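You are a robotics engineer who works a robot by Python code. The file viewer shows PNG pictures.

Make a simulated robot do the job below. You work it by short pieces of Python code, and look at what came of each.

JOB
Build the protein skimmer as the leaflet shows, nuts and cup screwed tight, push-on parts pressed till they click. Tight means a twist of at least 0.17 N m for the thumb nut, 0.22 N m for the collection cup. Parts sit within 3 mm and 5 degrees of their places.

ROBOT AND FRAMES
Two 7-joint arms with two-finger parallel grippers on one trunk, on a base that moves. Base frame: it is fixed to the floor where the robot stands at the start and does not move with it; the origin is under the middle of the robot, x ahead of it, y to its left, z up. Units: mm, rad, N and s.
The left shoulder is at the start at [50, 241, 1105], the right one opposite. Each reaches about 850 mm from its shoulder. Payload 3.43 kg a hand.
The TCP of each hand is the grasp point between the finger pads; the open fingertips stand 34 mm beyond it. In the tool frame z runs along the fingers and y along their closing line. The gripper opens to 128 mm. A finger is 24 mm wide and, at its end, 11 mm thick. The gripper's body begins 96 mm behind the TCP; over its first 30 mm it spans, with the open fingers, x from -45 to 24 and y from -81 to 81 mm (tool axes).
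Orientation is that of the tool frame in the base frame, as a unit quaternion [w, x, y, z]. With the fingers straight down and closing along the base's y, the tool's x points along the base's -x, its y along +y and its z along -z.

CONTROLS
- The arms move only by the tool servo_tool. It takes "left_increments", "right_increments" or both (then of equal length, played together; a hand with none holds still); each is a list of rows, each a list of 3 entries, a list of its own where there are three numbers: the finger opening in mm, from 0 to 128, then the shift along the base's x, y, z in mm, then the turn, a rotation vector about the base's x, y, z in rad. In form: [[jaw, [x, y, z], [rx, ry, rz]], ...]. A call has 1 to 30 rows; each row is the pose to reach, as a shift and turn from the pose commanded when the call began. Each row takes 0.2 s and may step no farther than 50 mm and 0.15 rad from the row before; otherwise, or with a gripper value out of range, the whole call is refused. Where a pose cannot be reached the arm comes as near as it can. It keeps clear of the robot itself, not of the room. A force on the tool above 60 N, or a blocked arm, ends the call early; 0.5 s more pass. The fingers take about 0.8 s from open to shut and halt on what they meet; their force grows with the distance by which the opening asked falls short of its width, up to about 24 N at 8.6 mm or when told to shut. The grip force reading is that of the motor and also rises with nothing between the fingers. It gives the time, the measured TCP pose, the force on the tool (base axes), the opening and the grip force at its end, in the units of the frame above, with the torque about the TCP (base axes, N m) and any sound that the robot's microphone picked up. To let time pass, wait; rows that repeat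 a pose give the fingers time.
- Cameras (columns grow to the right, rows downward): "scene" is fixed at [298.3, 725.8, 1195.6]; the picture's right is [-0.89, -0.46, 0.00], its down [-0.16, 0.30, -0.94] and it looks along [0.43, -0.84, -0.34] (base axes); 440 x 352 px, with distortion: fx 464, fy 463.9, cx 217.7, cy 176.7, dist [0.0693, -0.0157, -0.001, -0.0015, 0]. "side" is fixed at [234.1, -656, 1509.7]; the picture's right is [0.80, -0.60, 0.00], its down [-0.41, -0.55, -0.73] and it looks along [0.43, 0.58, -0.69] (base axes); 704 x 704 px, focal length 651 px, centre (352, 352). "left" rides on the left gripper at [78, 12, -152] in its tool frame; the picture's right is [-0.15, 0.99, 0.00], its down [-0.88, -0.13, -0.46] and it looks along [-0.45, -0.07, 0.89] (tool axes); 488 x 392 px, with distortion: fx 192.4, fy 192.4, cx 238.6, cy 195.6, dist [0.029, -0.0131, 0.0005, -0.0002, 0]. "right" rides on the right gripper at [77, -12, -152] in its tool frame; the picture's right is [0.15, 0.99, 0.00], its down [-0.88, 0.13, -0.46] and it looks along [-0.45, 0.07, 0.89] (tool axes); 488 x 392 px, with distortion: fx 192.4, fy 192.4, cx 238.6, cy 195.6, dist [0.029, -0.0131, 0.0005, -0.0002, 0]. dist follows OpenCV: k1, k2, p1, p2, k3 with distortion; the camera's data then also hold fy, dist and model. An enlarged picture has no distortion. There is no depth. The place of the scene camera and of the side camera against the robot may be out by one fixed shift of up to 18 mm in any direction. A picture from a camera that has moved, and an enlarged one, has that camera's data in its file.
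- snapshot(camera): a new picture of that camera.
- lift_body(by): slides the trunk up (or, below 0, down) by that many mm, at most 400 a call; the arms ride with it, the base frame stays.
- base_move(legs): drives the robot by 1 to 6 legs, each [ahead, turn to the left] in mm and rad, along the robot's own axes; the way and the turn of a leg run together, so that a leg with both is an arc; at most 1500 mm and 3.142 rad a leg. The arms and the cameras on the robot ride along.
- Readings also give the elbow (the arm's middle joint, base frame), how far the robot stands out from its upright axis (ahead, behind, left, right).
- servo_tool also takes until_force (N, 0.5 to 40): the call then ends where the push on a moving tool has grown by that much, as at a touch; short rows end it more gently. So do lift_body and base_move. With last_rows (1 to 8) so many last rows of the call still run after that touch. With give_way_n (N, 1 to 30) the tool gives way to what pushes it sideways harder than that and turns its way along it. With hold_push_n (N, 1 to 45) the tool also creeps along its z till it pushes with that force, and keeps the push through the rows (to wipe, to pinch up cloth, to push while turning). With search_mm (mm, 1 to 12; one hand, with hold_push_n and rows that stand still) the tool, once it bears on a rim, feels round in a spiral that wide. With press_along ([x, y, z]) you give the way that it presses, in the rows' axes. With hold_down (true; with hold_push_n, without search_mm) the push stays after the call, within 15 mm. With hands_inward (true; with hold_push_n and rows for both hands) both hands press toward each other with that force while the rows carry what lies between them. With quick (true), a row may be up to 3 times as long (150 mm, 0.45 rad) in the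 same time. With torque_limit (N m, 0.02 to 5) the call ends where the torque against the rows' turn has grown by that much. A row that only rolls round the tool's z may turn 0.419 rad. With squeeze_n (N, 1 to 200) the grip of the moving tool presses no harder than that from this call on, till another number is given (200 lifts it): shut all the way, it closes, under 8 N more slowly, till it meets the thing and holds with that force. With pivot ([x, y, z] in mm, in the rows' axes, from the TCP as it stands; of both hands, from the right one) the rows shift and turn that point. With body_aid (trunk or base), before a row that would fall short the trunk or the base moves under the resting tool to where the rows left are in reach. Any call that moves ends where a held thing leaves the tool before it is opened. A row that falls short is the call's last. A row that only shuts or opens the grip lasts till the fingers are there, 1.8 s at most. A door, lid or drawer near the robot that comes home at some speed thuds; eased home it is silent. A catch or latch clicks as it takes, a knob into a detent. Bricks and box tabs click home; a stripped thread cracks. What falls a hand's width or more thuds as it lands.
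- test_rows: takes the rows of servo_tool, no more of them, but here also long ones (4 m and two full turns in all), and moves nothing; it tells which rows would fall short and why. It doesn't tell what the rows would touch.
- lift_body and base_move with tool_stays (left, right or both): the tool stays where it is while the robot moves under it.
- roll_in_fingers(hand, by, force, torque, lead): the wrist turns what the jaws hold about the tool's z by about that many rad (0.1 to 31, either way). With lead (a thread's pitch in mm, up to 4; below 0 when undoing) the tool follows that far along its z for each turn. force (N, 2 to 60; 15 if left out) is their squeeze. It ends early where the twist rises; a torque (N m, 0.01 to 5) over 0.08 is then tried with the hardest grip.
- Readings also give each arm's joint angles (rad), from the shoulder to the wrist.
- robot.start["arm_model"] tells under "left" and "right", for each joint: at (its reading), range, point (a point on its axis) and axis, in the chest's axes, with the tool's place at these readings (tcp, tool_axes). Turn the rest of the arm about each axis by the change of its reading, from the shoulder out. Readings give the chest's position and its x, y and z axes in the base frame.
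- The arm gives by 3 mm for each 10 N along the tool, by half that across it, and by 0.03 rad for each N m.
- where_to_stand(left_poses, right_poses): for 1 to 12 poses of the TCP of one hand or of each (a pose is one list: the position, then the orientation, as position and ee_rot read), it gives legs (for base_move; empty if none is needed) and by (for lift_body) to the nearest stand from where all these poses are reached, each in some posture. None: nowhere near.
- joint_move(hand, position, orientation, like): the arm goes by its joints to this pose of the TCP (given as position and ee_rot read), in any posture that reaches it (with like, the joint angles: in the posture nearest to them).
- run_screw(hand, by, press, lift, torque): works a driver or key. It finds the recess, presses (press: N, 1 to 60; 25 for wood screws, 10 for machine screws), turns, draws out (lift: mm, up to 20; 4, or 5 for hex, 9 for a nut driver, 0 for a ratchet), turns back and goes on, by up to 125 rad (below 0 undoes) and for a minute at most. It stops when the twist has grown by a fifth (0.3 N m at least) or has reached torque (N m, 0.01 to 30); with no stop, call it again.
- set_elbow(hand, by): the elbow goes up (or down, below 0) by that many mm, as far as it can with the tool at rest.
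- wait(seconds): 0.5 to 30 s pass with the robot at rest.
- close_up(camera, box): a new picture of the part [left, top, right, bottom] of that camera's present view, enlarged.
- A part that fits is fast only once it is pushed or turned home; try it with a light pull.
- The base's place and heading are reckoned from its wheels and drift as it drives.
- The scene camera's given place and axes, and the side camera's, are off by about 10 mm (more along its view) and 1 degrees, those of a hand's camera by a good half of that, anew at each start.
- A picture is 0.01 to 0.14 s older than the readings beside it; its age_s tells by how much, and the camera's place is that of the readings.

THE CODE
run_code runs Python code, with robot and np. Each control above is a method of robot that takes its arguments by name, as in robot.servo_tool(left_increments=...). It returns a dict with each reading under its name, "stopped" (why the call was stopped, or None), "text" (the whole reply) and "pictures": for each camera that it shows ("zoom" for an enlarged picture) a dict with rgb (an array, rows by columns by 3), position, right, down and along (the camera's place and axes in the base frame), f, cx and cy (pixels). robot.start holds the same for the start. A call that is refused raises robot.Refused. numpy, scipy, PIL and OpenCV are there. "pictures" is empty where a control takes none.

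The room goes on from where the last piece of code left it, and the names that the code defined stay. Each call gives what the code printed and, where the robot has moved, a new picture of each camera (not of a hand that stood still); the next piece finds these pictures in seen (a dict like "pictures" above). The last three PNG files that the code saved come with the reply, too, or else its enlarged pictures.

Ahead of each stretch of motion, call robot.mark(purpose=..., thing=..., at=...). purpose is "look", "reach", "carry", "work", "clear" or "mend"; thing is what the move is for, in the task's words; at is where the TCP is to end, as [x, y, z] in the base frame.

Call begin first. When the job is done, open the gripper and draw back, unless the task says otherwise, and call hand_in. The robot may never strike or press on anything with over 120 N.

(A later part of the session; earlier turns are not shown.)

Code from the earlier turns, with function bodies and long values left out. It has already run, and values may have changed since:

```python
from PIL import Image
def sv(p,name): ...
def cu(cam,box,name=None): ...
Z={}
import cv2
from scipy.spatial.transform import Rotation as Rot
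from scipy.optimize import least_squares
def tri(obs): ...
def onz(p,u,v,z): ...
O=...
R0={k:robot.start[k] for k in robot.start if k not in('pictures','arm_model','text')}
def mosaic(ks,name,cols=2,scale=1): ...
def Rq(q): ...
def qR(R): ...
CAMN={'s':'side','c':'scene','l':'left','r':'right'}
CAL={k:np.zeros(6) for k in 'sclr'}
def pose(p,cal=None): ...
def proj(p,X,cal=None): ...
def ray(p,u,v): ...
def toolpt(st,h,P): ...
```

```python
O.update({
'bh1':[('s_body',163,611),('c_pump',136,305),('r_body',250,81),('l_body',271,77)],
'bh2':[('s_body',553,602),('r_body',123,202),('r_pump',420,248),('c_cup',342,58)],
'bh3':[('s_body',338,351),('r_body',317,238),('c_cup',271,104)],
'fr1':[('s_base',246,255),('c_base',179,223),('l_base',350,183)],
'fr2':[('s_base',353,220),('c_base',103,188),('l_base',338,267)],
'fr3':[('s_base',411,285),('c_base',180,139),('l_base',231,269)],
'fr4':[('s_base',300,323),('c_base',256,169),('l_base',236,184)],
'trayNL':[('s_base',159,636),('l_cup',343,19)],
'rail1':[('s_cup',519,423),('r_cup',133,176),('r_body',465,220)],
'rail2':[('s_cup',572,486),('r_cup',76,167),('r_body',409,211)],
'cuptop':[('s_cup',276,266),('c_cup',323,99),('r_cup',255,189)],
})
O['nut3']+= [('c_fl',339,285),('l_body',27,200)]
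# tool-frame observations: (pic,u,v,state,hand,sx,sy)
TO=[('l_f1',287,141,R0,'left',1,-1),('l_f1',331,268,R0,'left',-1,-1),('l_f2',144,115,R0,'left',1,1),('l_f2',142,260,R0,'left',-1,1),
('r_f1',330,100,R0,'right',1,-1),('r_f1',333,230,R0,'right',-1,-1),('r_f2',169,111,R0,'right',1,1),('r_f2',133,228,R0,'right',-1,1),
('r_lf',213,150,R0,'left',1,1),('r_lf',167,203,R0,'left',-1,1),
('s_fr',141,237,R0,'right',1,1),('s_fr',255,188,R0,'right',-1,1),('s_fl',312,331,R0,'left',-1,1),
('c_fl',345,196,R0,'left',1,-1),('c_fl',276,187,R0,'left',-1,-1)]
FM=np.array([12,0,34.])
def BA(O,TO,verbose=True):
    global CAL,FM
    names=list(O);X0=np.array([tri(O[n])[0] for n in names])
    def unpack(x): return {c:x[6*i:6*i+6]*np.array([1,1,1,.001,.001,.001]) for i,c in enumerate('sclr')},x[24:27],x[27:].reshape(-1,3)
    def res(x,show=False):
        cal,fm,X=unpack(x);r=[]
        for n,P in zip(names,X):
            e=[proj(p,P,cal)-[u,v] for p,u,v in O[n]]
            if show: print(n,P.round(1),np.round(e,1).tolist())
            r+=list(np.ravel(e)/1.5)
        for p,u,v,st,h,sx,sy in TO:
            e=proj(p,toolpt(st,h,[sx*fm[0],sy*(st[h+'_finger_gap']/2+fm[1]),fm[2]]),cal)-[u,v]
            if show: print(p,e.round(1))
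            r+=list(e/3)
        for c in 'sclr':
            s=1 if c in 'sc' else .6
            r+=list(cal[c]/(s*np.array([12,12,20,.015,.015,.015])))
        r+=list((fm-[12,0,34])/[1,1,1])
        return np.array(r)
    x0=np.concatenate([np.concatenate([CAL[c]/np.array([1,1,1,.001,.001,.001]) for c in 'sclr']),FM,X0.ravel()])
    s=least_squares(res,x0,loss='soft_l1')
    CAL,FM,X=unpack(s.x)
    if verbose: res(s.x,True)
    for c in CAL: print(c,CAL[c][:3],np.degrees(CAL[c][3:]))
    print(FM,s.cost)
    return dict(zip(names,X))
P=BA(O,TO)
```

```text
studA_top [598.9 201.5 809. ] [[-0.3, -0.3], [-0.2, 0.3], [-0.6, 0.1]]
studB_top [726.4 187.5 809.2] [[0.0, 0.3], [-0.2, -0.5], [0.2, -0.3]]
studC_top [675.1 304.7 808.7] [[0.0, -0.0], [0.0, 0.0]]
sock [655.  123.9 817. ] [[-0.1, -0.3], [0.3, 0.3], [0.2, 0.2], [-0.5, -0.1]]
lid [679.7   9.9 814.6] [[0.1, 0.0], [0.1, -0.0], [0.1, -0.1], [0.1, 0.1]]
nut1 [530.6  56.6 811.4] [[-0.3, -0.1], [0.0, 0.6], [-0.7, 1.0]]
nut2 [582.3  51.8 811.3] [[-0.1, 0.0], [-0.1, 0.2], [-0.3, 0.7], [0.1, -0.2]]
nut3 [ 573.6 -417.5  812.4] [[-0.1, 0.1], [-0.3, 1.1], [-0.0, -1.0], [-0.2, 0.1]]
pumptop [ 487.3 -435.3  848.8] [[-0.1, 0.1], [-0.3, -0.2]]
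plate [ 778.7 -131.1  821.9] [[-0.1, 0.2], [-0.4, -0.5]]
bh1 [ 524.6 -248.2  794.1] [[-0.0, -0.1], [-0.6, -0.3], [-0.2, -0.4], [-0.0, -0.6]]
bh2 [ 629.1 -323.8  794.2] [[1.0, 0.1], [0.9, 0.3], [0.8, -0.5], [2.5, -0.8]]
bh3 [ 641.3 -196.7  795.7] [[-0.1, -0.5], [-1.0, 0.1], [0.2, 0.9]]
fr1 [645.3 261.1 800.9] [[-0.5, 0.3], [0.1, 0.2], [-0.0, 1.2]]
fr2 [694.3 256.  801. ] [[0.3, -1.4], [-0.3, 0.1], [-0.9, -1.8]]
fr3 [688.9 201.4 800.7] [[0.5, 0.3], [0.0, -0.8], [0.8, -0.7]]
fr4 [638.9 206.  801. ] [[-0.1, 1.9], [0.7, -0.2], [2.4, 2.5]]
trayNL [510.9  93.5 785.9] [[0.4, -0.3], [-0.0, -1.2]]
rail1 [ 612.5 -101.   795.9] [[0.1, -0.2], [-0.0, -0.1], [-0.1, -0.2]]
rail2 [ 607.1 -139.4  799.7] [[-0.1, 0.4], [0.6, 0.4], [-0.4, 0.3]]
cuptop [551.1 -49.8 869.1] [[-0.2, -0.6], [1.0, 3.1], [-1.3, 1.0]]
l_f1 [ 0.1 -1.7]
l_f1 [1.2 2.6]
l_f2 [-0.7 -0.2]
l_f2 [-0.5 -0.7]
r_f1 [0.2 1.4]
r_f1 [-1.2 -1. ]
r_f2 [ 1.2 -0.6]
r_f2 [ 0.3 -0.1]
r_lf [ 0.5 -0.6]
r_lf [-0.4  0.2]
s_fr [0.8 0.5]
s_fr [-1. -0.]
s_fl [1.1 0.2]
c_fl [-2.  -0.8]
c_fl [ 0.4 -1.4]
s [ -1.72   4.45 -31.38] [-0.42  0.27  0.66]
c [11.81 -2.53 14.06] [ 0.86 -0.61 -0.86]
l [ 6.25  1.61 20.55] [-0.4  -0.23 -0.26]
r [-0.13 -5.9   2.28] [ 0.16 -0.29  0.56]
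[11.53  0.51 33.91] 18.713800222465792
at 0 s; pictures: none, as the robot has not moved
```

```python
for c,n in CAMN.items():
    Z[c+'0']=dict(robot.start['pictures'][n]);Z[c+'0']['cam']=c
print('table edge',onz('s0',378,703,780),onz('s0',175,368,780),onz('l0',378,109,780),onz('l0',10,128,780),onz('r0',0,120,780))
print('tray',[onz('s0',*p,787) for p in [(409,631),(617,499),(385,280)]])
print('gasket',onz('s_pipe',211,389,791),'pipe',onz('s_pipe',388,615,787),'cap',onz('s_plate',279,224,787),'sil',onz('s_pump',497,215,787))
print('wheels',tri([('r0',263,70),('l0',142,12)]),tri([('r0',331,80),('l0',228,3)]))
print(onz('r0',263,86,80),onz('r0',331,96,80),onz('s0',90,590,300))
am=robot.start['arm_model']
for h in am:
    pt=np.array(am[h]['point']);print(np.linalg.norm(pt[3]-pt[1]),np.linalg.norm(pt[5]-pt[3]))
def Rdown(yaw):  # tool down; yaw 0: closing along base y, camera toward the robot
    return Rot.from_euler('z',yaw,degrees=True).as_matrix()@np.diag([-1.,1,-1])
def ps(p,yaw=0): return list(p)+qR(Rdown(yaw))
print(robot.where_to_stand(right_poses=[ps([487,-435,840]),ps([750,-430,960]),ps([750,-335,822]),ps([667,231,830]),ps([667,231,1130]),ps([599,201,840])]))
Image.fromarray(cv2.resize(Z['r0']['rgb'],None,fx=2,fy=2,interpolation=cv2.INTER_CUBIC)).save('a.png')
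cu('side',[0,400,304,704],'b.png')
cu('right',[180,0,400,177],'c.png')
```

```text
table edge [ 381.65 -498.9   780.  ] [435.34  90.88 780.  ] [465.11 376.12 780.  ] [ 399.2  -316.37  780.  ] [ 354.75 -708.49  780.  ]
tray [array([ 455.55, -463.05,  787.  ]), array([ 789.25, -497.98,  787.  ]), array([845.91,  56.24, 787.  ])]
gasket [ 754.09 -365.73  791.  ] pipe [ 738.66 -438.62  787.  ] cap [791.1   -3.86 787.  ] sil [ 618.13 -421.2   787.  ]
wheels (array([ 146.34, -125.79,  407.43]), array([4.18, 4.18])) (array([147.64, 133.16, 380.94]), array([12.2, 12.2]))
[172.32 -79.52  80.  ] [169.96 285.79  80.  ] [164.44 120.28 300.  ]
310.57367885897867 300.6254979205856
310.67788785171047 300.6555836833901
{'stopped': None, 'text': 'legs: [[0.0, 0.464], [167.7, 0.0], [0.0, 0.059]]\nby: 0.0', 'legs': [[0.0, 0.464], [167.7, 0.0], [0.0, 0.059]], 'by': 0.0, 'pictures': {}}
at 0 s; pictures: scene, side, a.png, b.png, c.png
```

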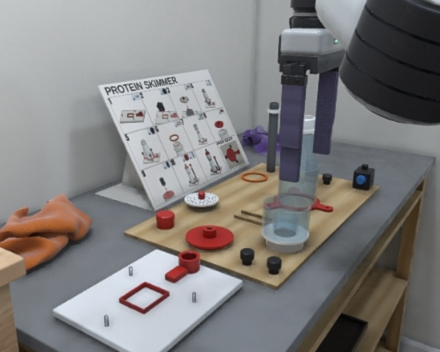

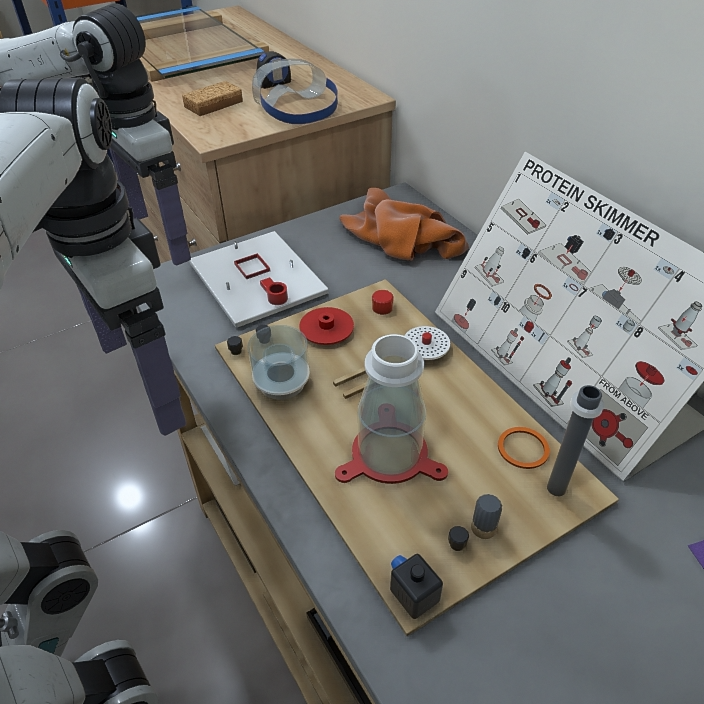

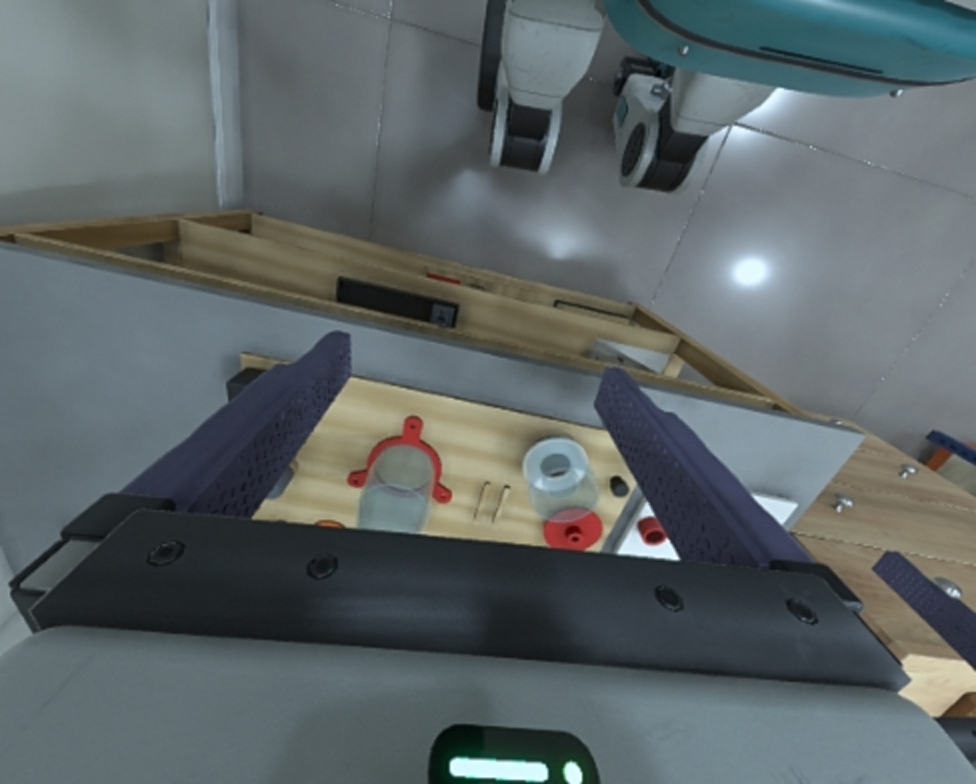

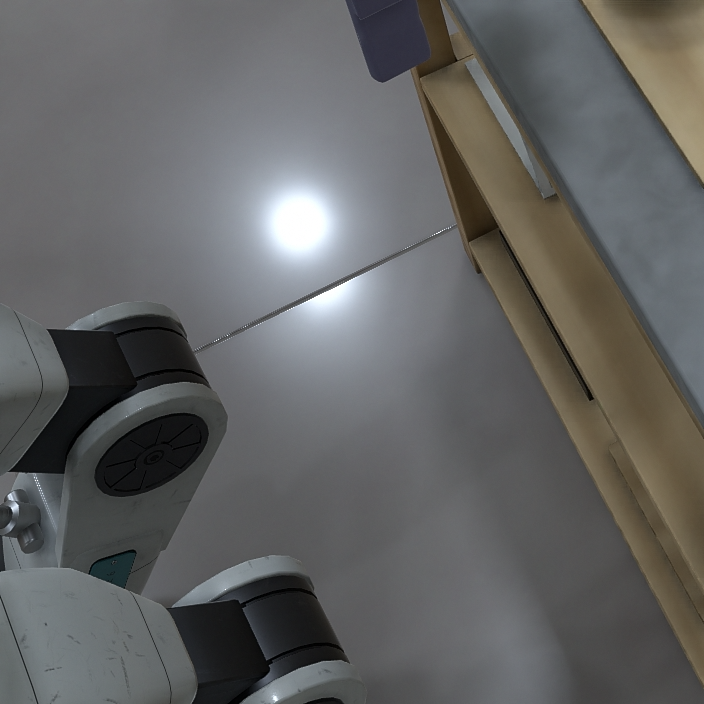

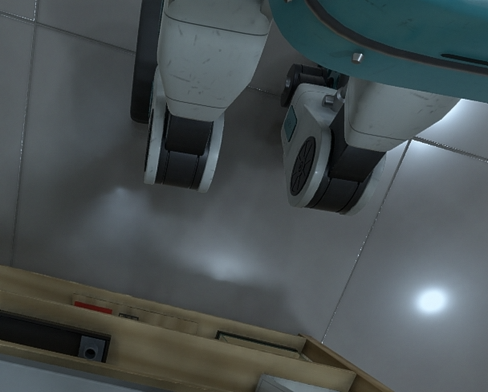

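```python
import time
SZ={'s':(704,704),'c':(440,352),'l':(488,392),'r':(488,392)}
def snap(c):
    p=dict(robot.snapshot(camera=CAMN[c])['pictures'][CAMN[c]]);p['cam']=c;return p
def look(c,X,key=None,zoom=6,full=None):
    full=full or (Z[c+'0'] if c in 'sc' else snap(c))
    u,v=proj(full,np.array(X,float));W,H=SZ[c];w,h=W/zoom,H/zoom
    u=np.clip(u,w/2,W-w/2);v=np.clip(v,h/2,H-h/2)
    z=dict(cu(CAMN[c],[int(round(u-w/2)),int(round(v-h/2)),int(round(u+w/2)),int(round(v+h/2))]));z['cam']=c
    if key: Z[key]=z
    return z
SPOT={'pump':[487,-435,815],'nut3':[595,-420,810],'gask':[748,-395,795],'pipet':[739,-439,950],'plate':[779,-131,810],'cap':[791,-4,800],'lid':[680,10,800],'nuts':[556,54,800],'cup':[551,-50,830],'bodyb':[598,-256,795],'bodyt':[598,-256,970],'frame':[667,235,800],'sock':[655,130,805]}
t0=time.time()
for n,X in SPOT.items():
    for c in 'sc': look(c,X,c+'1_'+n)
print(time.time()-t0)
def FK(h,q):
    m=am[h];R=np.eye(3);t=np.zeros(3);pts=[]
    for a,p,d in zip(m['axis'],m['point'],np.array(q)-m['at']):
        a=np.array(a)/np.linalg.norm(a);p=np.array(p);pts.append(R@p+t)
        Ri=Rot.from_rotvec(a*d).as_matrix();t=t+R@(p-Ri@p);R=R@Ri
    return R@np.array(m['tcp'])+t,R@np.array(m['tool_axes']).T,np.array(pts)
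print(FK('right',R0['right_joint angles']))
Z['s_knee']=dict(cu('side',[0,400,304,704]),cam='s');Z['r_knee']=dict(cu('right',[180,0,400,177]),cam='r')
print('left knee hub',tri([('s_knee',153,457),('r_knee',303,166)]))
print('leg foot',tri([('s_knee',478,273),('r_knee',301,334)]))
print('shelf corner',tri([('s_knee',422,80),('r0',338,171)]))
mosaic(['s1_bodyt','s1_pipet'],'a.png');mosaic(['c1_pump','c1_gask','c1_pipet','c1_plate','c1_cap','c1_lid'],'b.png',3)
```

```text
22.07310438156128
(array([ 320.03, -190.64,  -19.15]), array([[-1.,  0., -0.],
       [ 0.,  1.,  0.],
       [ 0.,  0., -1.]]), array([[  50.  , -176.7 ,    0.  ],
       [  50.  , -241.1 ,    0.  ],
       [  72.05, -301.42,   67.26],
       [ 138.67, -430.48,  229.77],
       [ 204.43, -358.03,  236.02],
       [ 320.12, -191.1 ,  216.85],
       [ 320.03, -191.01,  161.85]]))
left knee hub (array([127.87,  80.14, 381.88]), array([0.08, 0.08]))
leg foot (array([484.91, 349.83, -42.69]), array([2.25, 2.25]))
shelf corner (array([473.66, 295.18, 386.47]), array([5.14, 5.14]))
at 0 s; pictures: a.png, b.png
```

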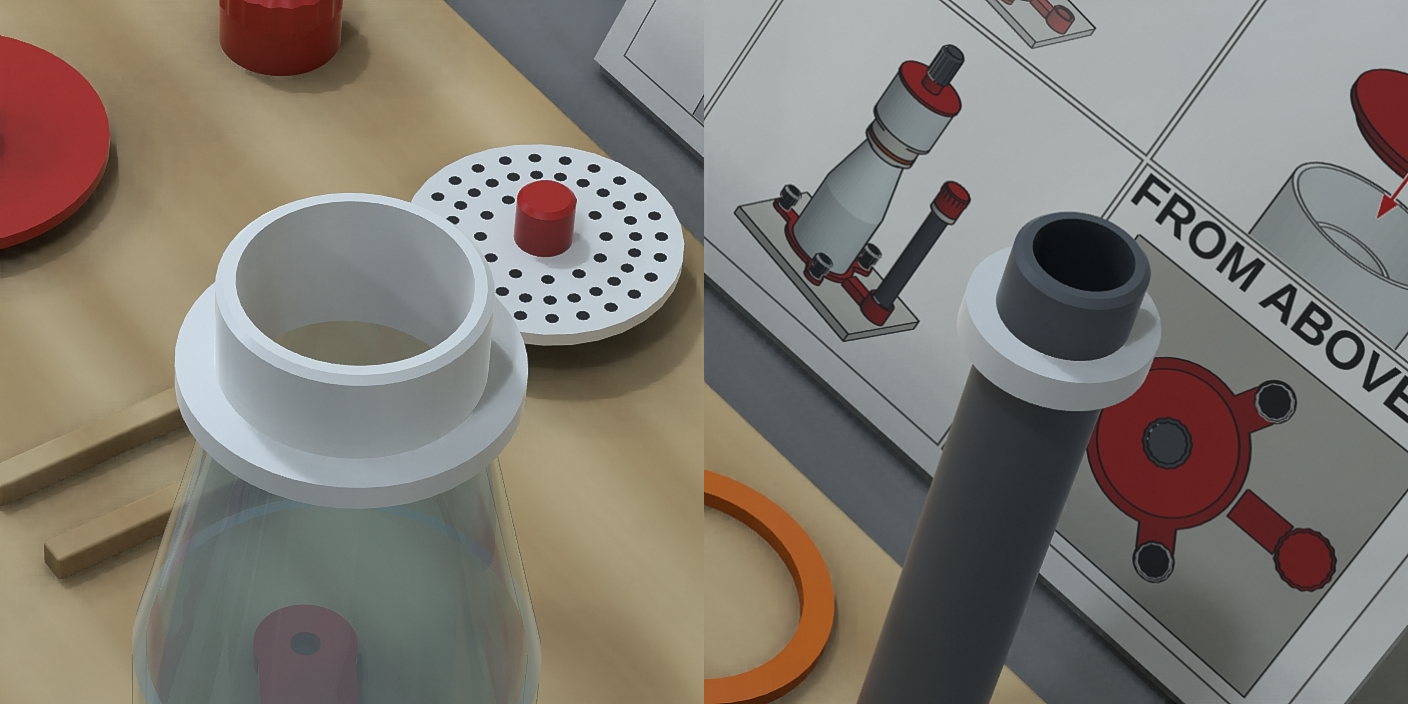

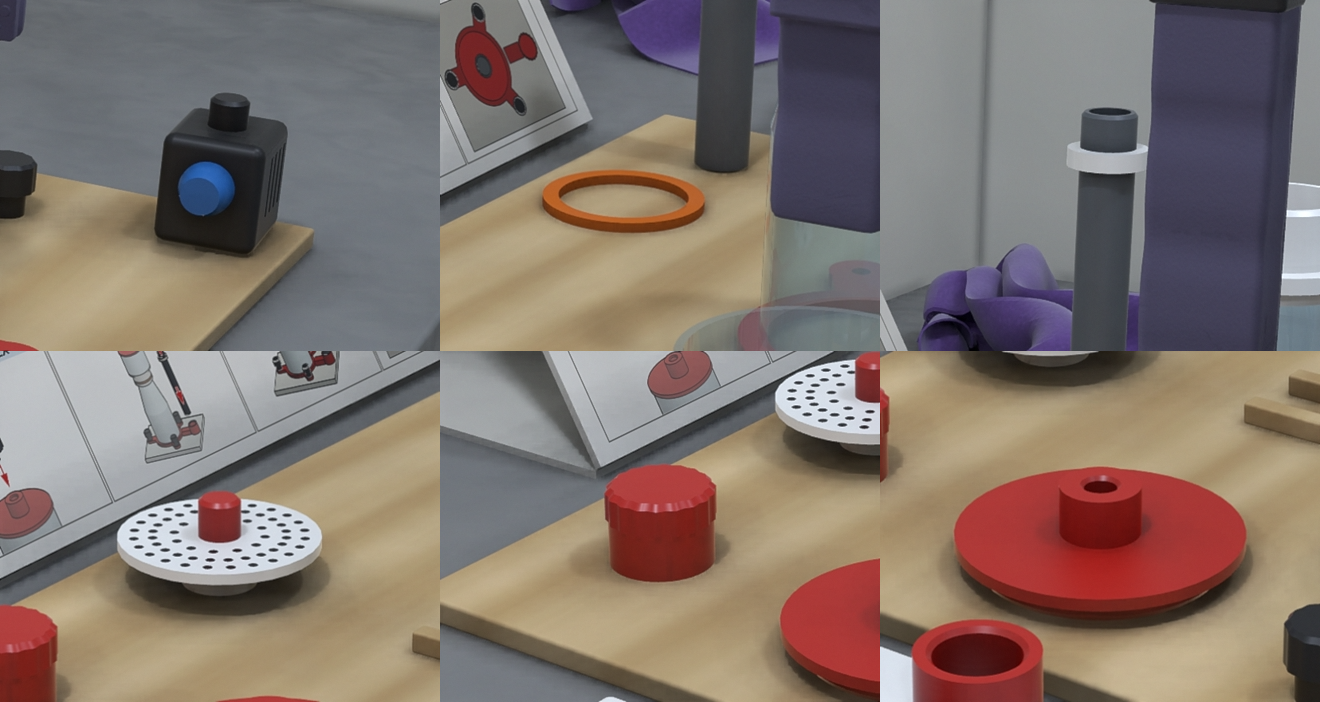

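```python
def show(r,hs=('left','right')):
    print('t',r.get('t'),'stopped',r['stopped'])
    for h in hs:
        if h+'_position' in r:
            R=Rq(r[h+'_ee_rot']);yaw=np.degrees(np.arctan2(-R[1,0],-R[0,0]))
            print(h,r[h+'_position'],'yaw %.2f'%yaw,'tilt',np.degrees(R[:2,2]).round(2),'F',r[h+'_ft_force'],'T',r[h+'_wrist_torque'],'gap',r[h+'_finger_gap'],r[h+'_finger_force'],'q',r[h+'_joint angles'],'elb',r[h+'_elbow'])
robot.mark(purpose='reach',thing='pump',at=[487,-435,835])
r=robot.lift_body(by=90);print(r['text'])
r=robot.base_move(legs=[[60,0.44],[122,0]]);print(r['text']);ST=r
```

```text
t: 1.7
left_position: [470.7, 114.3, 1125.1]
left_ee_rot: [0.0, 0.0, 1.0, -0.001]
left_ft_force: [-1.1, 0.3, -0.2]
left_wrist_torque: [0.01, -0.03, 0.02]
left_finger_gap: 127.9
left_finger_force: 0.0
left_joint angles: [1.805, 0.457, -1.365, 1.518, -1.368, 1.885, -2.026]
left_elbow: [328.8, 361.1, 1262.1]
right_position: [319.2, -190.7, 1174.8]
right_ee_rot: [0.0, 0.0, 1.0, 0.001]
right_ft_force: [0.4, -0.7, -0.4]
right_wrist_torque: [0.0, -0.01, 0.03]
right_finger_gap: 128.2
right_finger_force: 0.0
right_joint angles: [-0.318, 2.435, 0.876, 2.054, -0.691, 1.475, -2.175]
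right_elbow: [137.2, -430.3, 1422.7]
trunk travel left (down, up): [-366.0, 35.0]
robot x, y, heading: [1.0, -2.2, 0.001]
stands out: [516.0, 280.0, 427.0, 502.0]
chest position: [1.4, -0.2, 1195.0]
chest axes: [[1.0, 0.0, -0.0002], [0.0, 1.0, 0.0], [0.0002, 0.0, 1.0]]
t: 4.5
left_position: [544.3, 371.6, 1126.3]
left_ee_rot: [0.0, -0.22, 0.976, 0.001]
left_ft_force: [-0.6, 0.5, -0.6]
left_wrist_torque: [0.02, 0.04, -0.03]
left_finger_gap: 127.9
left_finger_force: 0.1
left_joint angles: [1.805, 0.457, -1.363, 1.518, -1.367, 1.887, -2.025]
left_elbow: [308.0, 533.4, 1266.7]
right_position: [538.4, 31.7, 1175.7]
right_ee_rot: [0.001, -0.221, 0.975, 0.001]
right_ft_force: [0.8, 0.4, 0.0]
right_wrist_torque: [-0.01, 0.0, 0.01]
right_finger_gap: 128.2
right_finger_force: 0.1
right_joint angles: [-0.316, 2.436, 0.876, 2.054, -0.689, 1.475, -2.175]
right_elbow: [479.0, -266.3, 1422.3]
trunk travel left (down, up): [-366.0, 35.0]
robot x, y, heading: [171.0, 67.4, 0.443]
stands out: [516.0, 280.0, 427.0, 502.0]
chest position: [168.6, 65.2, 1194.8]
chest axes: [[0.9026, 0.4304, -0.0006], [-0.4304, 0.9026, 0.0], [0.0005, 0.0003, 1.0]]
at 4 s; pictures: scene, right, left, side
```

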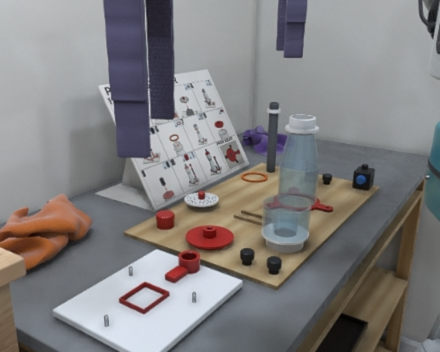

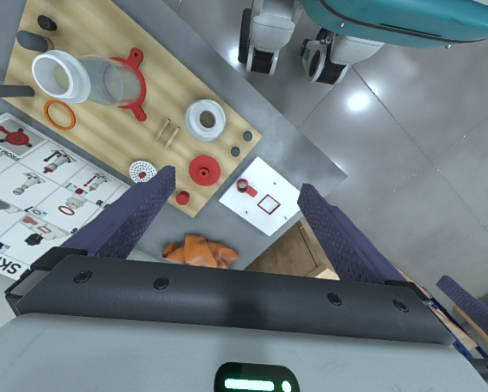

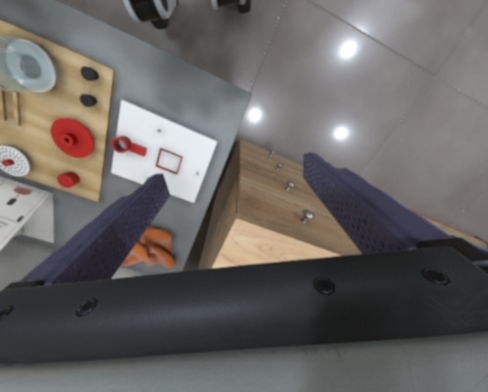

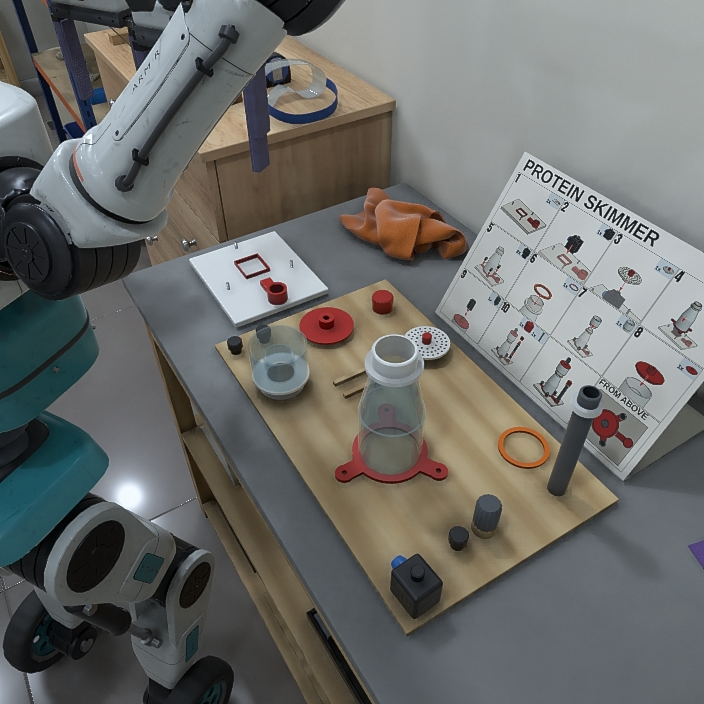

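```python
print({k:(seen[k]['position'],seen[k]['right']) for k in seen})
STN={0:R0,2:{k:v for k,v in ST.items() if k not in('pictures','text')}}
for k in Z: Z[k]['stn']=0
CUR=2
_look=look
def look(c,X,key=None,zoom=6,full=None):
    z=_look(c,X,key,zoom,full);z['stn']=CUR;return z
fr=snap('r');fl=snap('l')
SPOT['gask']=[754,-366,790];SPOT['pipeb']=[739,-439,800];SPOT['sil']=[618,-421,820]
for n,X in SPOT.items():
    if n!='pump': look('r',X,'r2_'+n,full=fr,zoom=5 if n in('bodyb','bodyt') else 6)
    if n in('plate','cap','lid','nuts','cup','frame','sock'): look('l',X,'l2_'+n,full=fl,zoom=5 if n=='frame' else 6)
for n in ('nut3','cup','bodyb','bodyt','pipet','sil'): look('c',SPOT[n],'c2_'+n,zoom=5 if n in('cup','bodyb') else 6)
look('c',SPOT['frame'],'c2_frame',zoom=4)
look('s',SPOT['pipeb'],'s2_pipeb')
look('s',toolpt(ST,'right',[0,-64,34]),'s2_fr');look('c',toolpt(ST,'right',[0,0,25]),'c2_fr');look('c',toolpt(ST,'left',[0,0,30]),'c2_fl')
look('r',toolpt(ST,'left',[0,64,30]),'r2_fl',full=fr)
mosaic(['r2_'+n for n in SPOT if n!='pump'][:9],'a.png',3)
mosaic(['r2_'+n for n in SPOT if n!='pump'][9:]+['c2_fr','c2_fl','r2_fl','c2_sil'],'b.png',3)
mosaic(['s2_fr'],'c.png',1)
```

```text
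{'scene': (array([ 298.3,  725.8, 1195.6]), array([-0.89, -0.46,  0.  ])), 'right': (array([ 474.1,  -12.4, 1328.1]), array([-0.56,  0.83,  0.  ])), 'left': (array([ 470.4,  346. , 1277.6]), array([-0.29,  0.96,  0.  ])), 'side': (array([ 234.1, -656. , 1509.7]), array([ 0.8, -0.6,  0. ]))}
at 4 s; pictures: a.png, b.png, c.png
```

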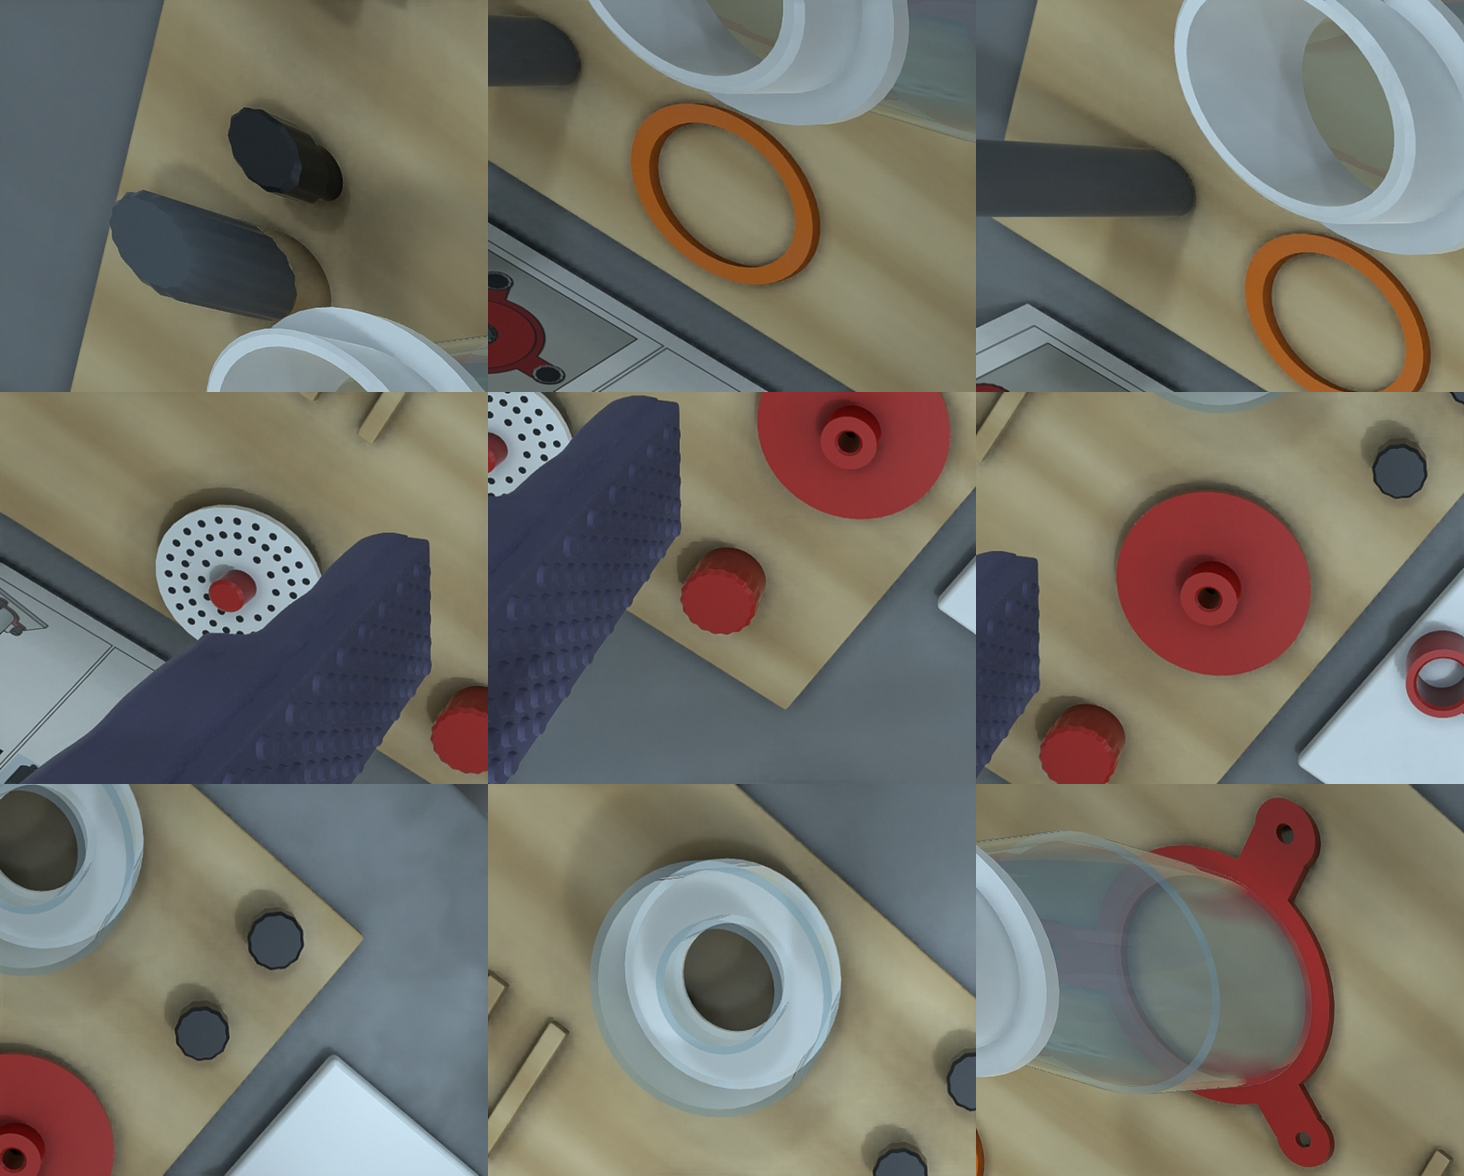

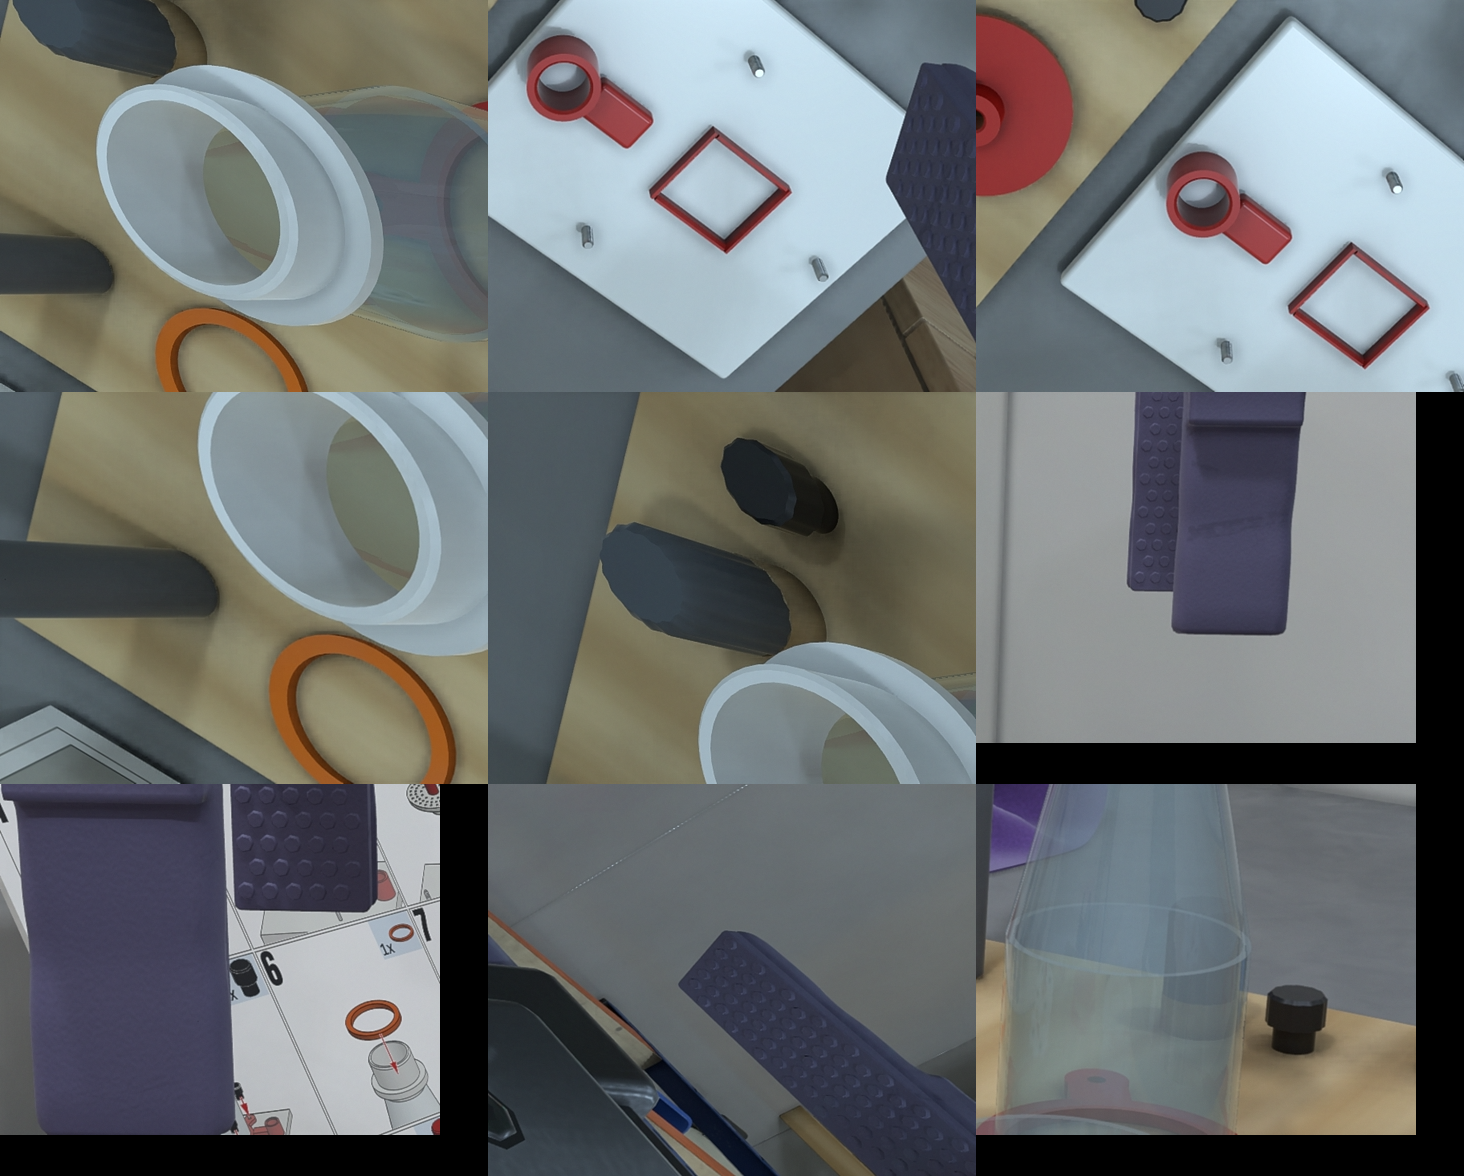

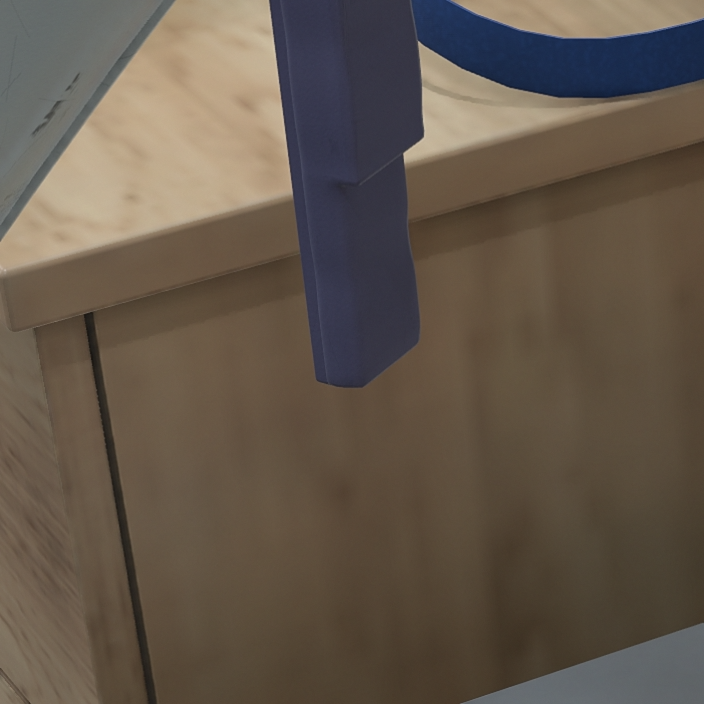

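```python
SE={};EP=np.zeros(3)
HN={'l':'left','r':'right'}
def rv(v):
    return cv2.Rodrigues(np.asarray(v,float))[0]
def stnT(stn,c,se=None,ep=None):
    se=SE if se is None else se;ep=EP if ep is None else ep
    e=se.get((stn,c))
    R=np.eye(3);t=np.zeros(3)
    if e is not None:
        p=np.array(STN[stn][HN[c]+'_position']);R=rv(e[3:]);t=p-R@p+e[:3]
    if stn==0:
        Re=rv([0,0,ep[2]]);R=Re@R;t=Re@t+[ep[0],ep[1],0]
    return R,t
def pose(p,cal=None):
    cal,se,ep=(CAL,SE,EP) if cal is None else cal
    if 'Rn' not in p:
        R=np.stack([p['right'],p['down'],p['along']],1).astype(float)
        U,_,Vt=np.linalg.svd(R);p['Rn']=U@Vt
    R=p['Rn'];c=cal[p['cam']]
    o,R=np.array(p['position'],float)+R@c[:3], R@rv(c[3:])
    if p['cam'] in 'lr':
        Rs,t=stnT(p.get('stn',-1),p['cam'],se,ep);o=Rs@o+t;R=Rs@R
    return o,R
def tpt(stn,c,P,se=None,ep=None):
    R,t=stnT(stn,c,se,ep);return R@toolpt(STN[stn],HN[c],P)+t
TO=[(p,u,v,h[0],sx,sy) for p,u,v,st,h,sx,sy in TO]
TO+=[('s2_fr',316,382,'r',1,-1),('c2_fr',151,199,'r',-1,-1),('c2_fl',235,125,'l',-1,-1),('c2_fl',371,128,'l',1,-1),('r2_fl',236,147,'l',1,1),('r2_fl',190,201,'l',-1,1)]
for n,o in {'studA_top':('r2_frame',271,72),'studB_top':('r2_frame',99.5,243),'studC_top':('r2_frame',335,276),'sock':('r2_frame',75,85),'lid':('r2_lid',233,206),'nut1':('r2_nuts',275,156),'nut2':('r2_nuts',202,250),'nut3':('r2_nut3',262,149),'plate':('r2_plate',226,203),'bh1':('r2_bodyb',309,49),'bh3':('r2_bodyb',327,354),'cuptop':('r2_cup',224,206)}.items(): O[n].append(o)
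for k in ['fr1','fr2','fr3','fr4','cuptop']: O.pop(k)
SC=np.array([1,1,1,.001,.001,.001])
from scipy.sparse import lil_matrix
def BA(O,TO,verbose=True,extra=None):
    global CAL,FM,SE,EP
    names=list(O);X0=np.array([tri(O[n])[0] for n in names])
    sk=sorted({(Z[p]['stn'],p[0]) for n in names for p,_,_ in O[n] if p[0] in 'lr'}|{(Z[t[0]]['stn'],t[3]) for t in TO})
    n0=30+6*len(sk)
    def unpack(x): return ({c:x[6*i:6*i+6]*SC for i,c in enumerate('sclr')},{k:x[30+6*i:36+6*i]*SC for i,k in enumerate(sk)},x[27:30]*[1,1,.001]),x[24:27],x[n0:].reshape(-1,3)
    def res(x,show=False):
        cal,fm,X=unpack(x);r=[];cache={}
        def pj(p,P):
            p=Z[p];k=(p['cam'],p['stn'] if p['cam'] in 'lr' else 0)
            if k not in cache: cache[k]=pose(p,cal)
            o,R=cache[k];Y=(P-o)@R
            return p['f']*Y[:2]/Y[2]+[p['cx'],p['cy']]
        for n,P in zip(names,X):
            e=[pj(p,P)-[u,v] for p,u,v in O[n]]
            if show: print(n,P.round(1),[(o[0][:3],)+tuple(np.round(a,1).tolist()) for o,a in zip(O[n],e)])
            r+=list(np.ravel(e)/1.0)
        for p,u,v,c,sx,sy in TO:
            stn=Z[p]['stn']
            e=pj(p,tpt(stn,c,[sx*fm[0],sy*(STN[stn][HN[c]+'_finger_gap']/2+fm[1]),fm[2]],cal[1],cal[2]))-[u,v]
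            if show: print(p,e.round(1),end='; ')
            r+=list(e/2)
        for c in 'sclr':
            s=1 if c in 'sc' else .6
            r+=list(cal[0][c]/(s*np.array([12,12,30,.02,.02,.02])))
        for k in sk: r+=list(cal[1][k]/[.5,.5,.5,.002,.002,.002])
        r+=list(cal[2]/[5,5,.01])
        r+=list((fm-[12,0,34])/[1,1,.5])
        if extra: r+=list(extra(dict(zip(names,X))))
        return np.array(r)
    x0=np.concatenate([np.concatenate([CAL[c]/SC for c in 'sclr']),FM,EP/[1,1,.001]]+[SE.get(k,np.zeros(6))/SC for k in sk]+[X0.ravel()])
    s=least_squares(res,x0,loss='soft_l1',max_nfev=25,diff_step=None)
    (CAL,SE,EP),FM,X=unpack(s.x)
    if verbose: res(s.x,True);print()
    for c in CAL: print(c,CAL[c][:3],np.degrees(CAL[c][3:]))
    if verbose: print({k:(v/SC).round(1).tolist() for k,v in SE.items()})
    print(FM,EP*[1,1,1000],s.cost)
    return dict(zip(names,X))
def level(P):
    return [(P['nut1'][2]-P['nut3'][2])/.3,(P['nut2'][2]-P['nut3'][2])/.3,(P['studA_top'][2]-P['studB_top'][2])/.3,(P['bh1'][2]-P['bh2'][2])/.3,(P['bh1'][2]-P['bh3'][2])/.3]
P=BA(O,TO,extra=level)
```

```text
studA_top [600.5 201.6 808.7] [('s_b', -0.2, -0.3), ('c_b', -0.3, 0.3), ('l_b', -0.4, 0.3), ('r2_', 0.1, -0.5)]
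studB_top [728.4 187.1 808.7] [('s_b', 0.3, 0.3), ('c_b', 0.0, -0.6), ('l_b', 0.2, -0.4), ('r2_', 0.4, 0.3)]
studC_top [677.  305.2 808.5] [('s_b', -0.4, 0.0), ('c_b', 0.2, 0.2), ('r2_', -0.5, 0.5)]
sock [656.5 123.2 816.6] [('s_b', 0.0, 0.0), ('c_b', 0.8, 0.2), ('l_b', -0.0, 0.1), ('r_c', -0.5, 0.1), ('r2_', 0.4, 0.8)]
lid [681.2   8.8 813.9] [('s_b', 0.3, -0.1), ('c_c', 0.2, 0.0), ('l_c', 0.3, -0.2), ('r_c', 0.0, 0.3), ('r2_', 0.2, -0.3)]
nut1 [531.5  55.9 811.2] [('s_b', -0.0, -0.0), ('c_c', 0.0, 0.3), ('l_c', -0.7, 1.2), ('r2_', 0.4, -0.1)]
nut2 [583.4  51.2 811.1] [('s_b', -0.3, -0.4), ('c_c', -0.0, -0.0), ('l_c', -0.1, 0.9), ('r_c', 0.2, 0.1), ('r2_', -0.3, -0.6)]
nut3 [ 573.5 -420.1  811.2] [('s_p', 0.2, 0.2), ('c_p', -0.1, 1.4), ('c_f', 0.1, -0.9), ('l_b', -0.1, 0.1), ('r2_', 0.4, -0.0)]
pumptop [ 486.9 -437.9  848. ] [('s_p', -0.1, 0.1), ('c_p', -0.2, -0.1)]
plate [ 780.  -132.8  820.6] [('s_p', -0.5, 0.3), ('c_c', -0.2, 0.0), ('r2_', -0.7, 0.7)]
bh1 [ 524.7 -249.9  793.4] [('s_b', -0.1, -0.5), ('c_p', -0.7, -0.4), ('r_b', -0.6, -0.0), ('l_b', 0.3, -0.4), ('r2_', 0.1, -0.8)]
bh2 [ 629.  -326.2  793.3] [('s_b', 0.5, -0.1), ('r_b', 0.6, 0.4), ('r_p', 0.4, -0.4), ('c_c', 3.1, -1.1)]
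bh3 [ 642.4 -198.   793.6] [('s_b', -0.0, 0.1), ('r_b', -0.4, -0.4), ('c_c', -0.5, 2.6), ('r2_', -0.1, 0.1)]
trayNL [511.7  93.1 785.8] [('s_b', 0.3, -0.2), ('l_c', -0.0, -1.0)]
rail1 [ 613.4 -102.2  794.8] [('s_c', 0.0, -0.2), ('r_c', -0.0, -0.1), ('r_b', -0.1, -0.2)]
rail2 [ 607.9 -140.7  798.5] [('s_c', -0.1, 0.4), ('r_c', 0.6, 0.4), ('r_b', -0.4, 0.3)]
l_f1 [-0.4 -2. ]; l_f1 [0.7 3.1]; l_f2 [ 0.1 -0.3]; l_f2 [ 0.1 -0.1]; r_f1 [0.3 1.9]; r_f1 [-1.2 -0.1]; r_f2 [ 0.5 -0.7]; r_f2 [-0.3  0.1]; r_lf [ 0.2 -1.3]; r_lf [-0.9  0.1]; s_fr [0.6 0.4]; s_fr [-0.5 -0.5]; s_fl [1.  0.9]; c_fl [-1.2  0.1]; c_fl [ 0.7 -0.7]; s2_fr [-0.9 -0.2]; c2_fr [1.8 0.1]; c2_fl [ 1.2 -0.2]; c2_fl [-3.4 -0.3]; r2_fl [ 0.8 -0.7]; r2_fl [-0.3 -0.3]; 
s [  0.77   6.15 -34.84] [-0.38  0.22  0.89]
c [ 8.94 -5.26 11.56] [ 0.7  -0.48 -0.88]
l [ 5.92  2.04 19.25] [-0.29 -0.12 -0.27]
r [-0.54 -5.62  0.38] [ 0.25 -0.17  0.61]
{(0, 'l'): [-0.1, 0.1, 0.5, 0.6, 0.0, -0.1], (0, 'r'): [0.1, -0.1, -0.3, -1.5, 0.3, -0.7], (2, 'l'): [-0.0, -0.1, -0.1, 0.2, 0.1, -0.4], (2, 'r'): [0.0, 0.1, 0.0, 2.4, 0.4, 0.3]}
[11.67  1.1  33.99] [ 0.83  0.51 -2.95] 23.612885568985597
at 4 s; pictures: none, as the robot has not moved
```

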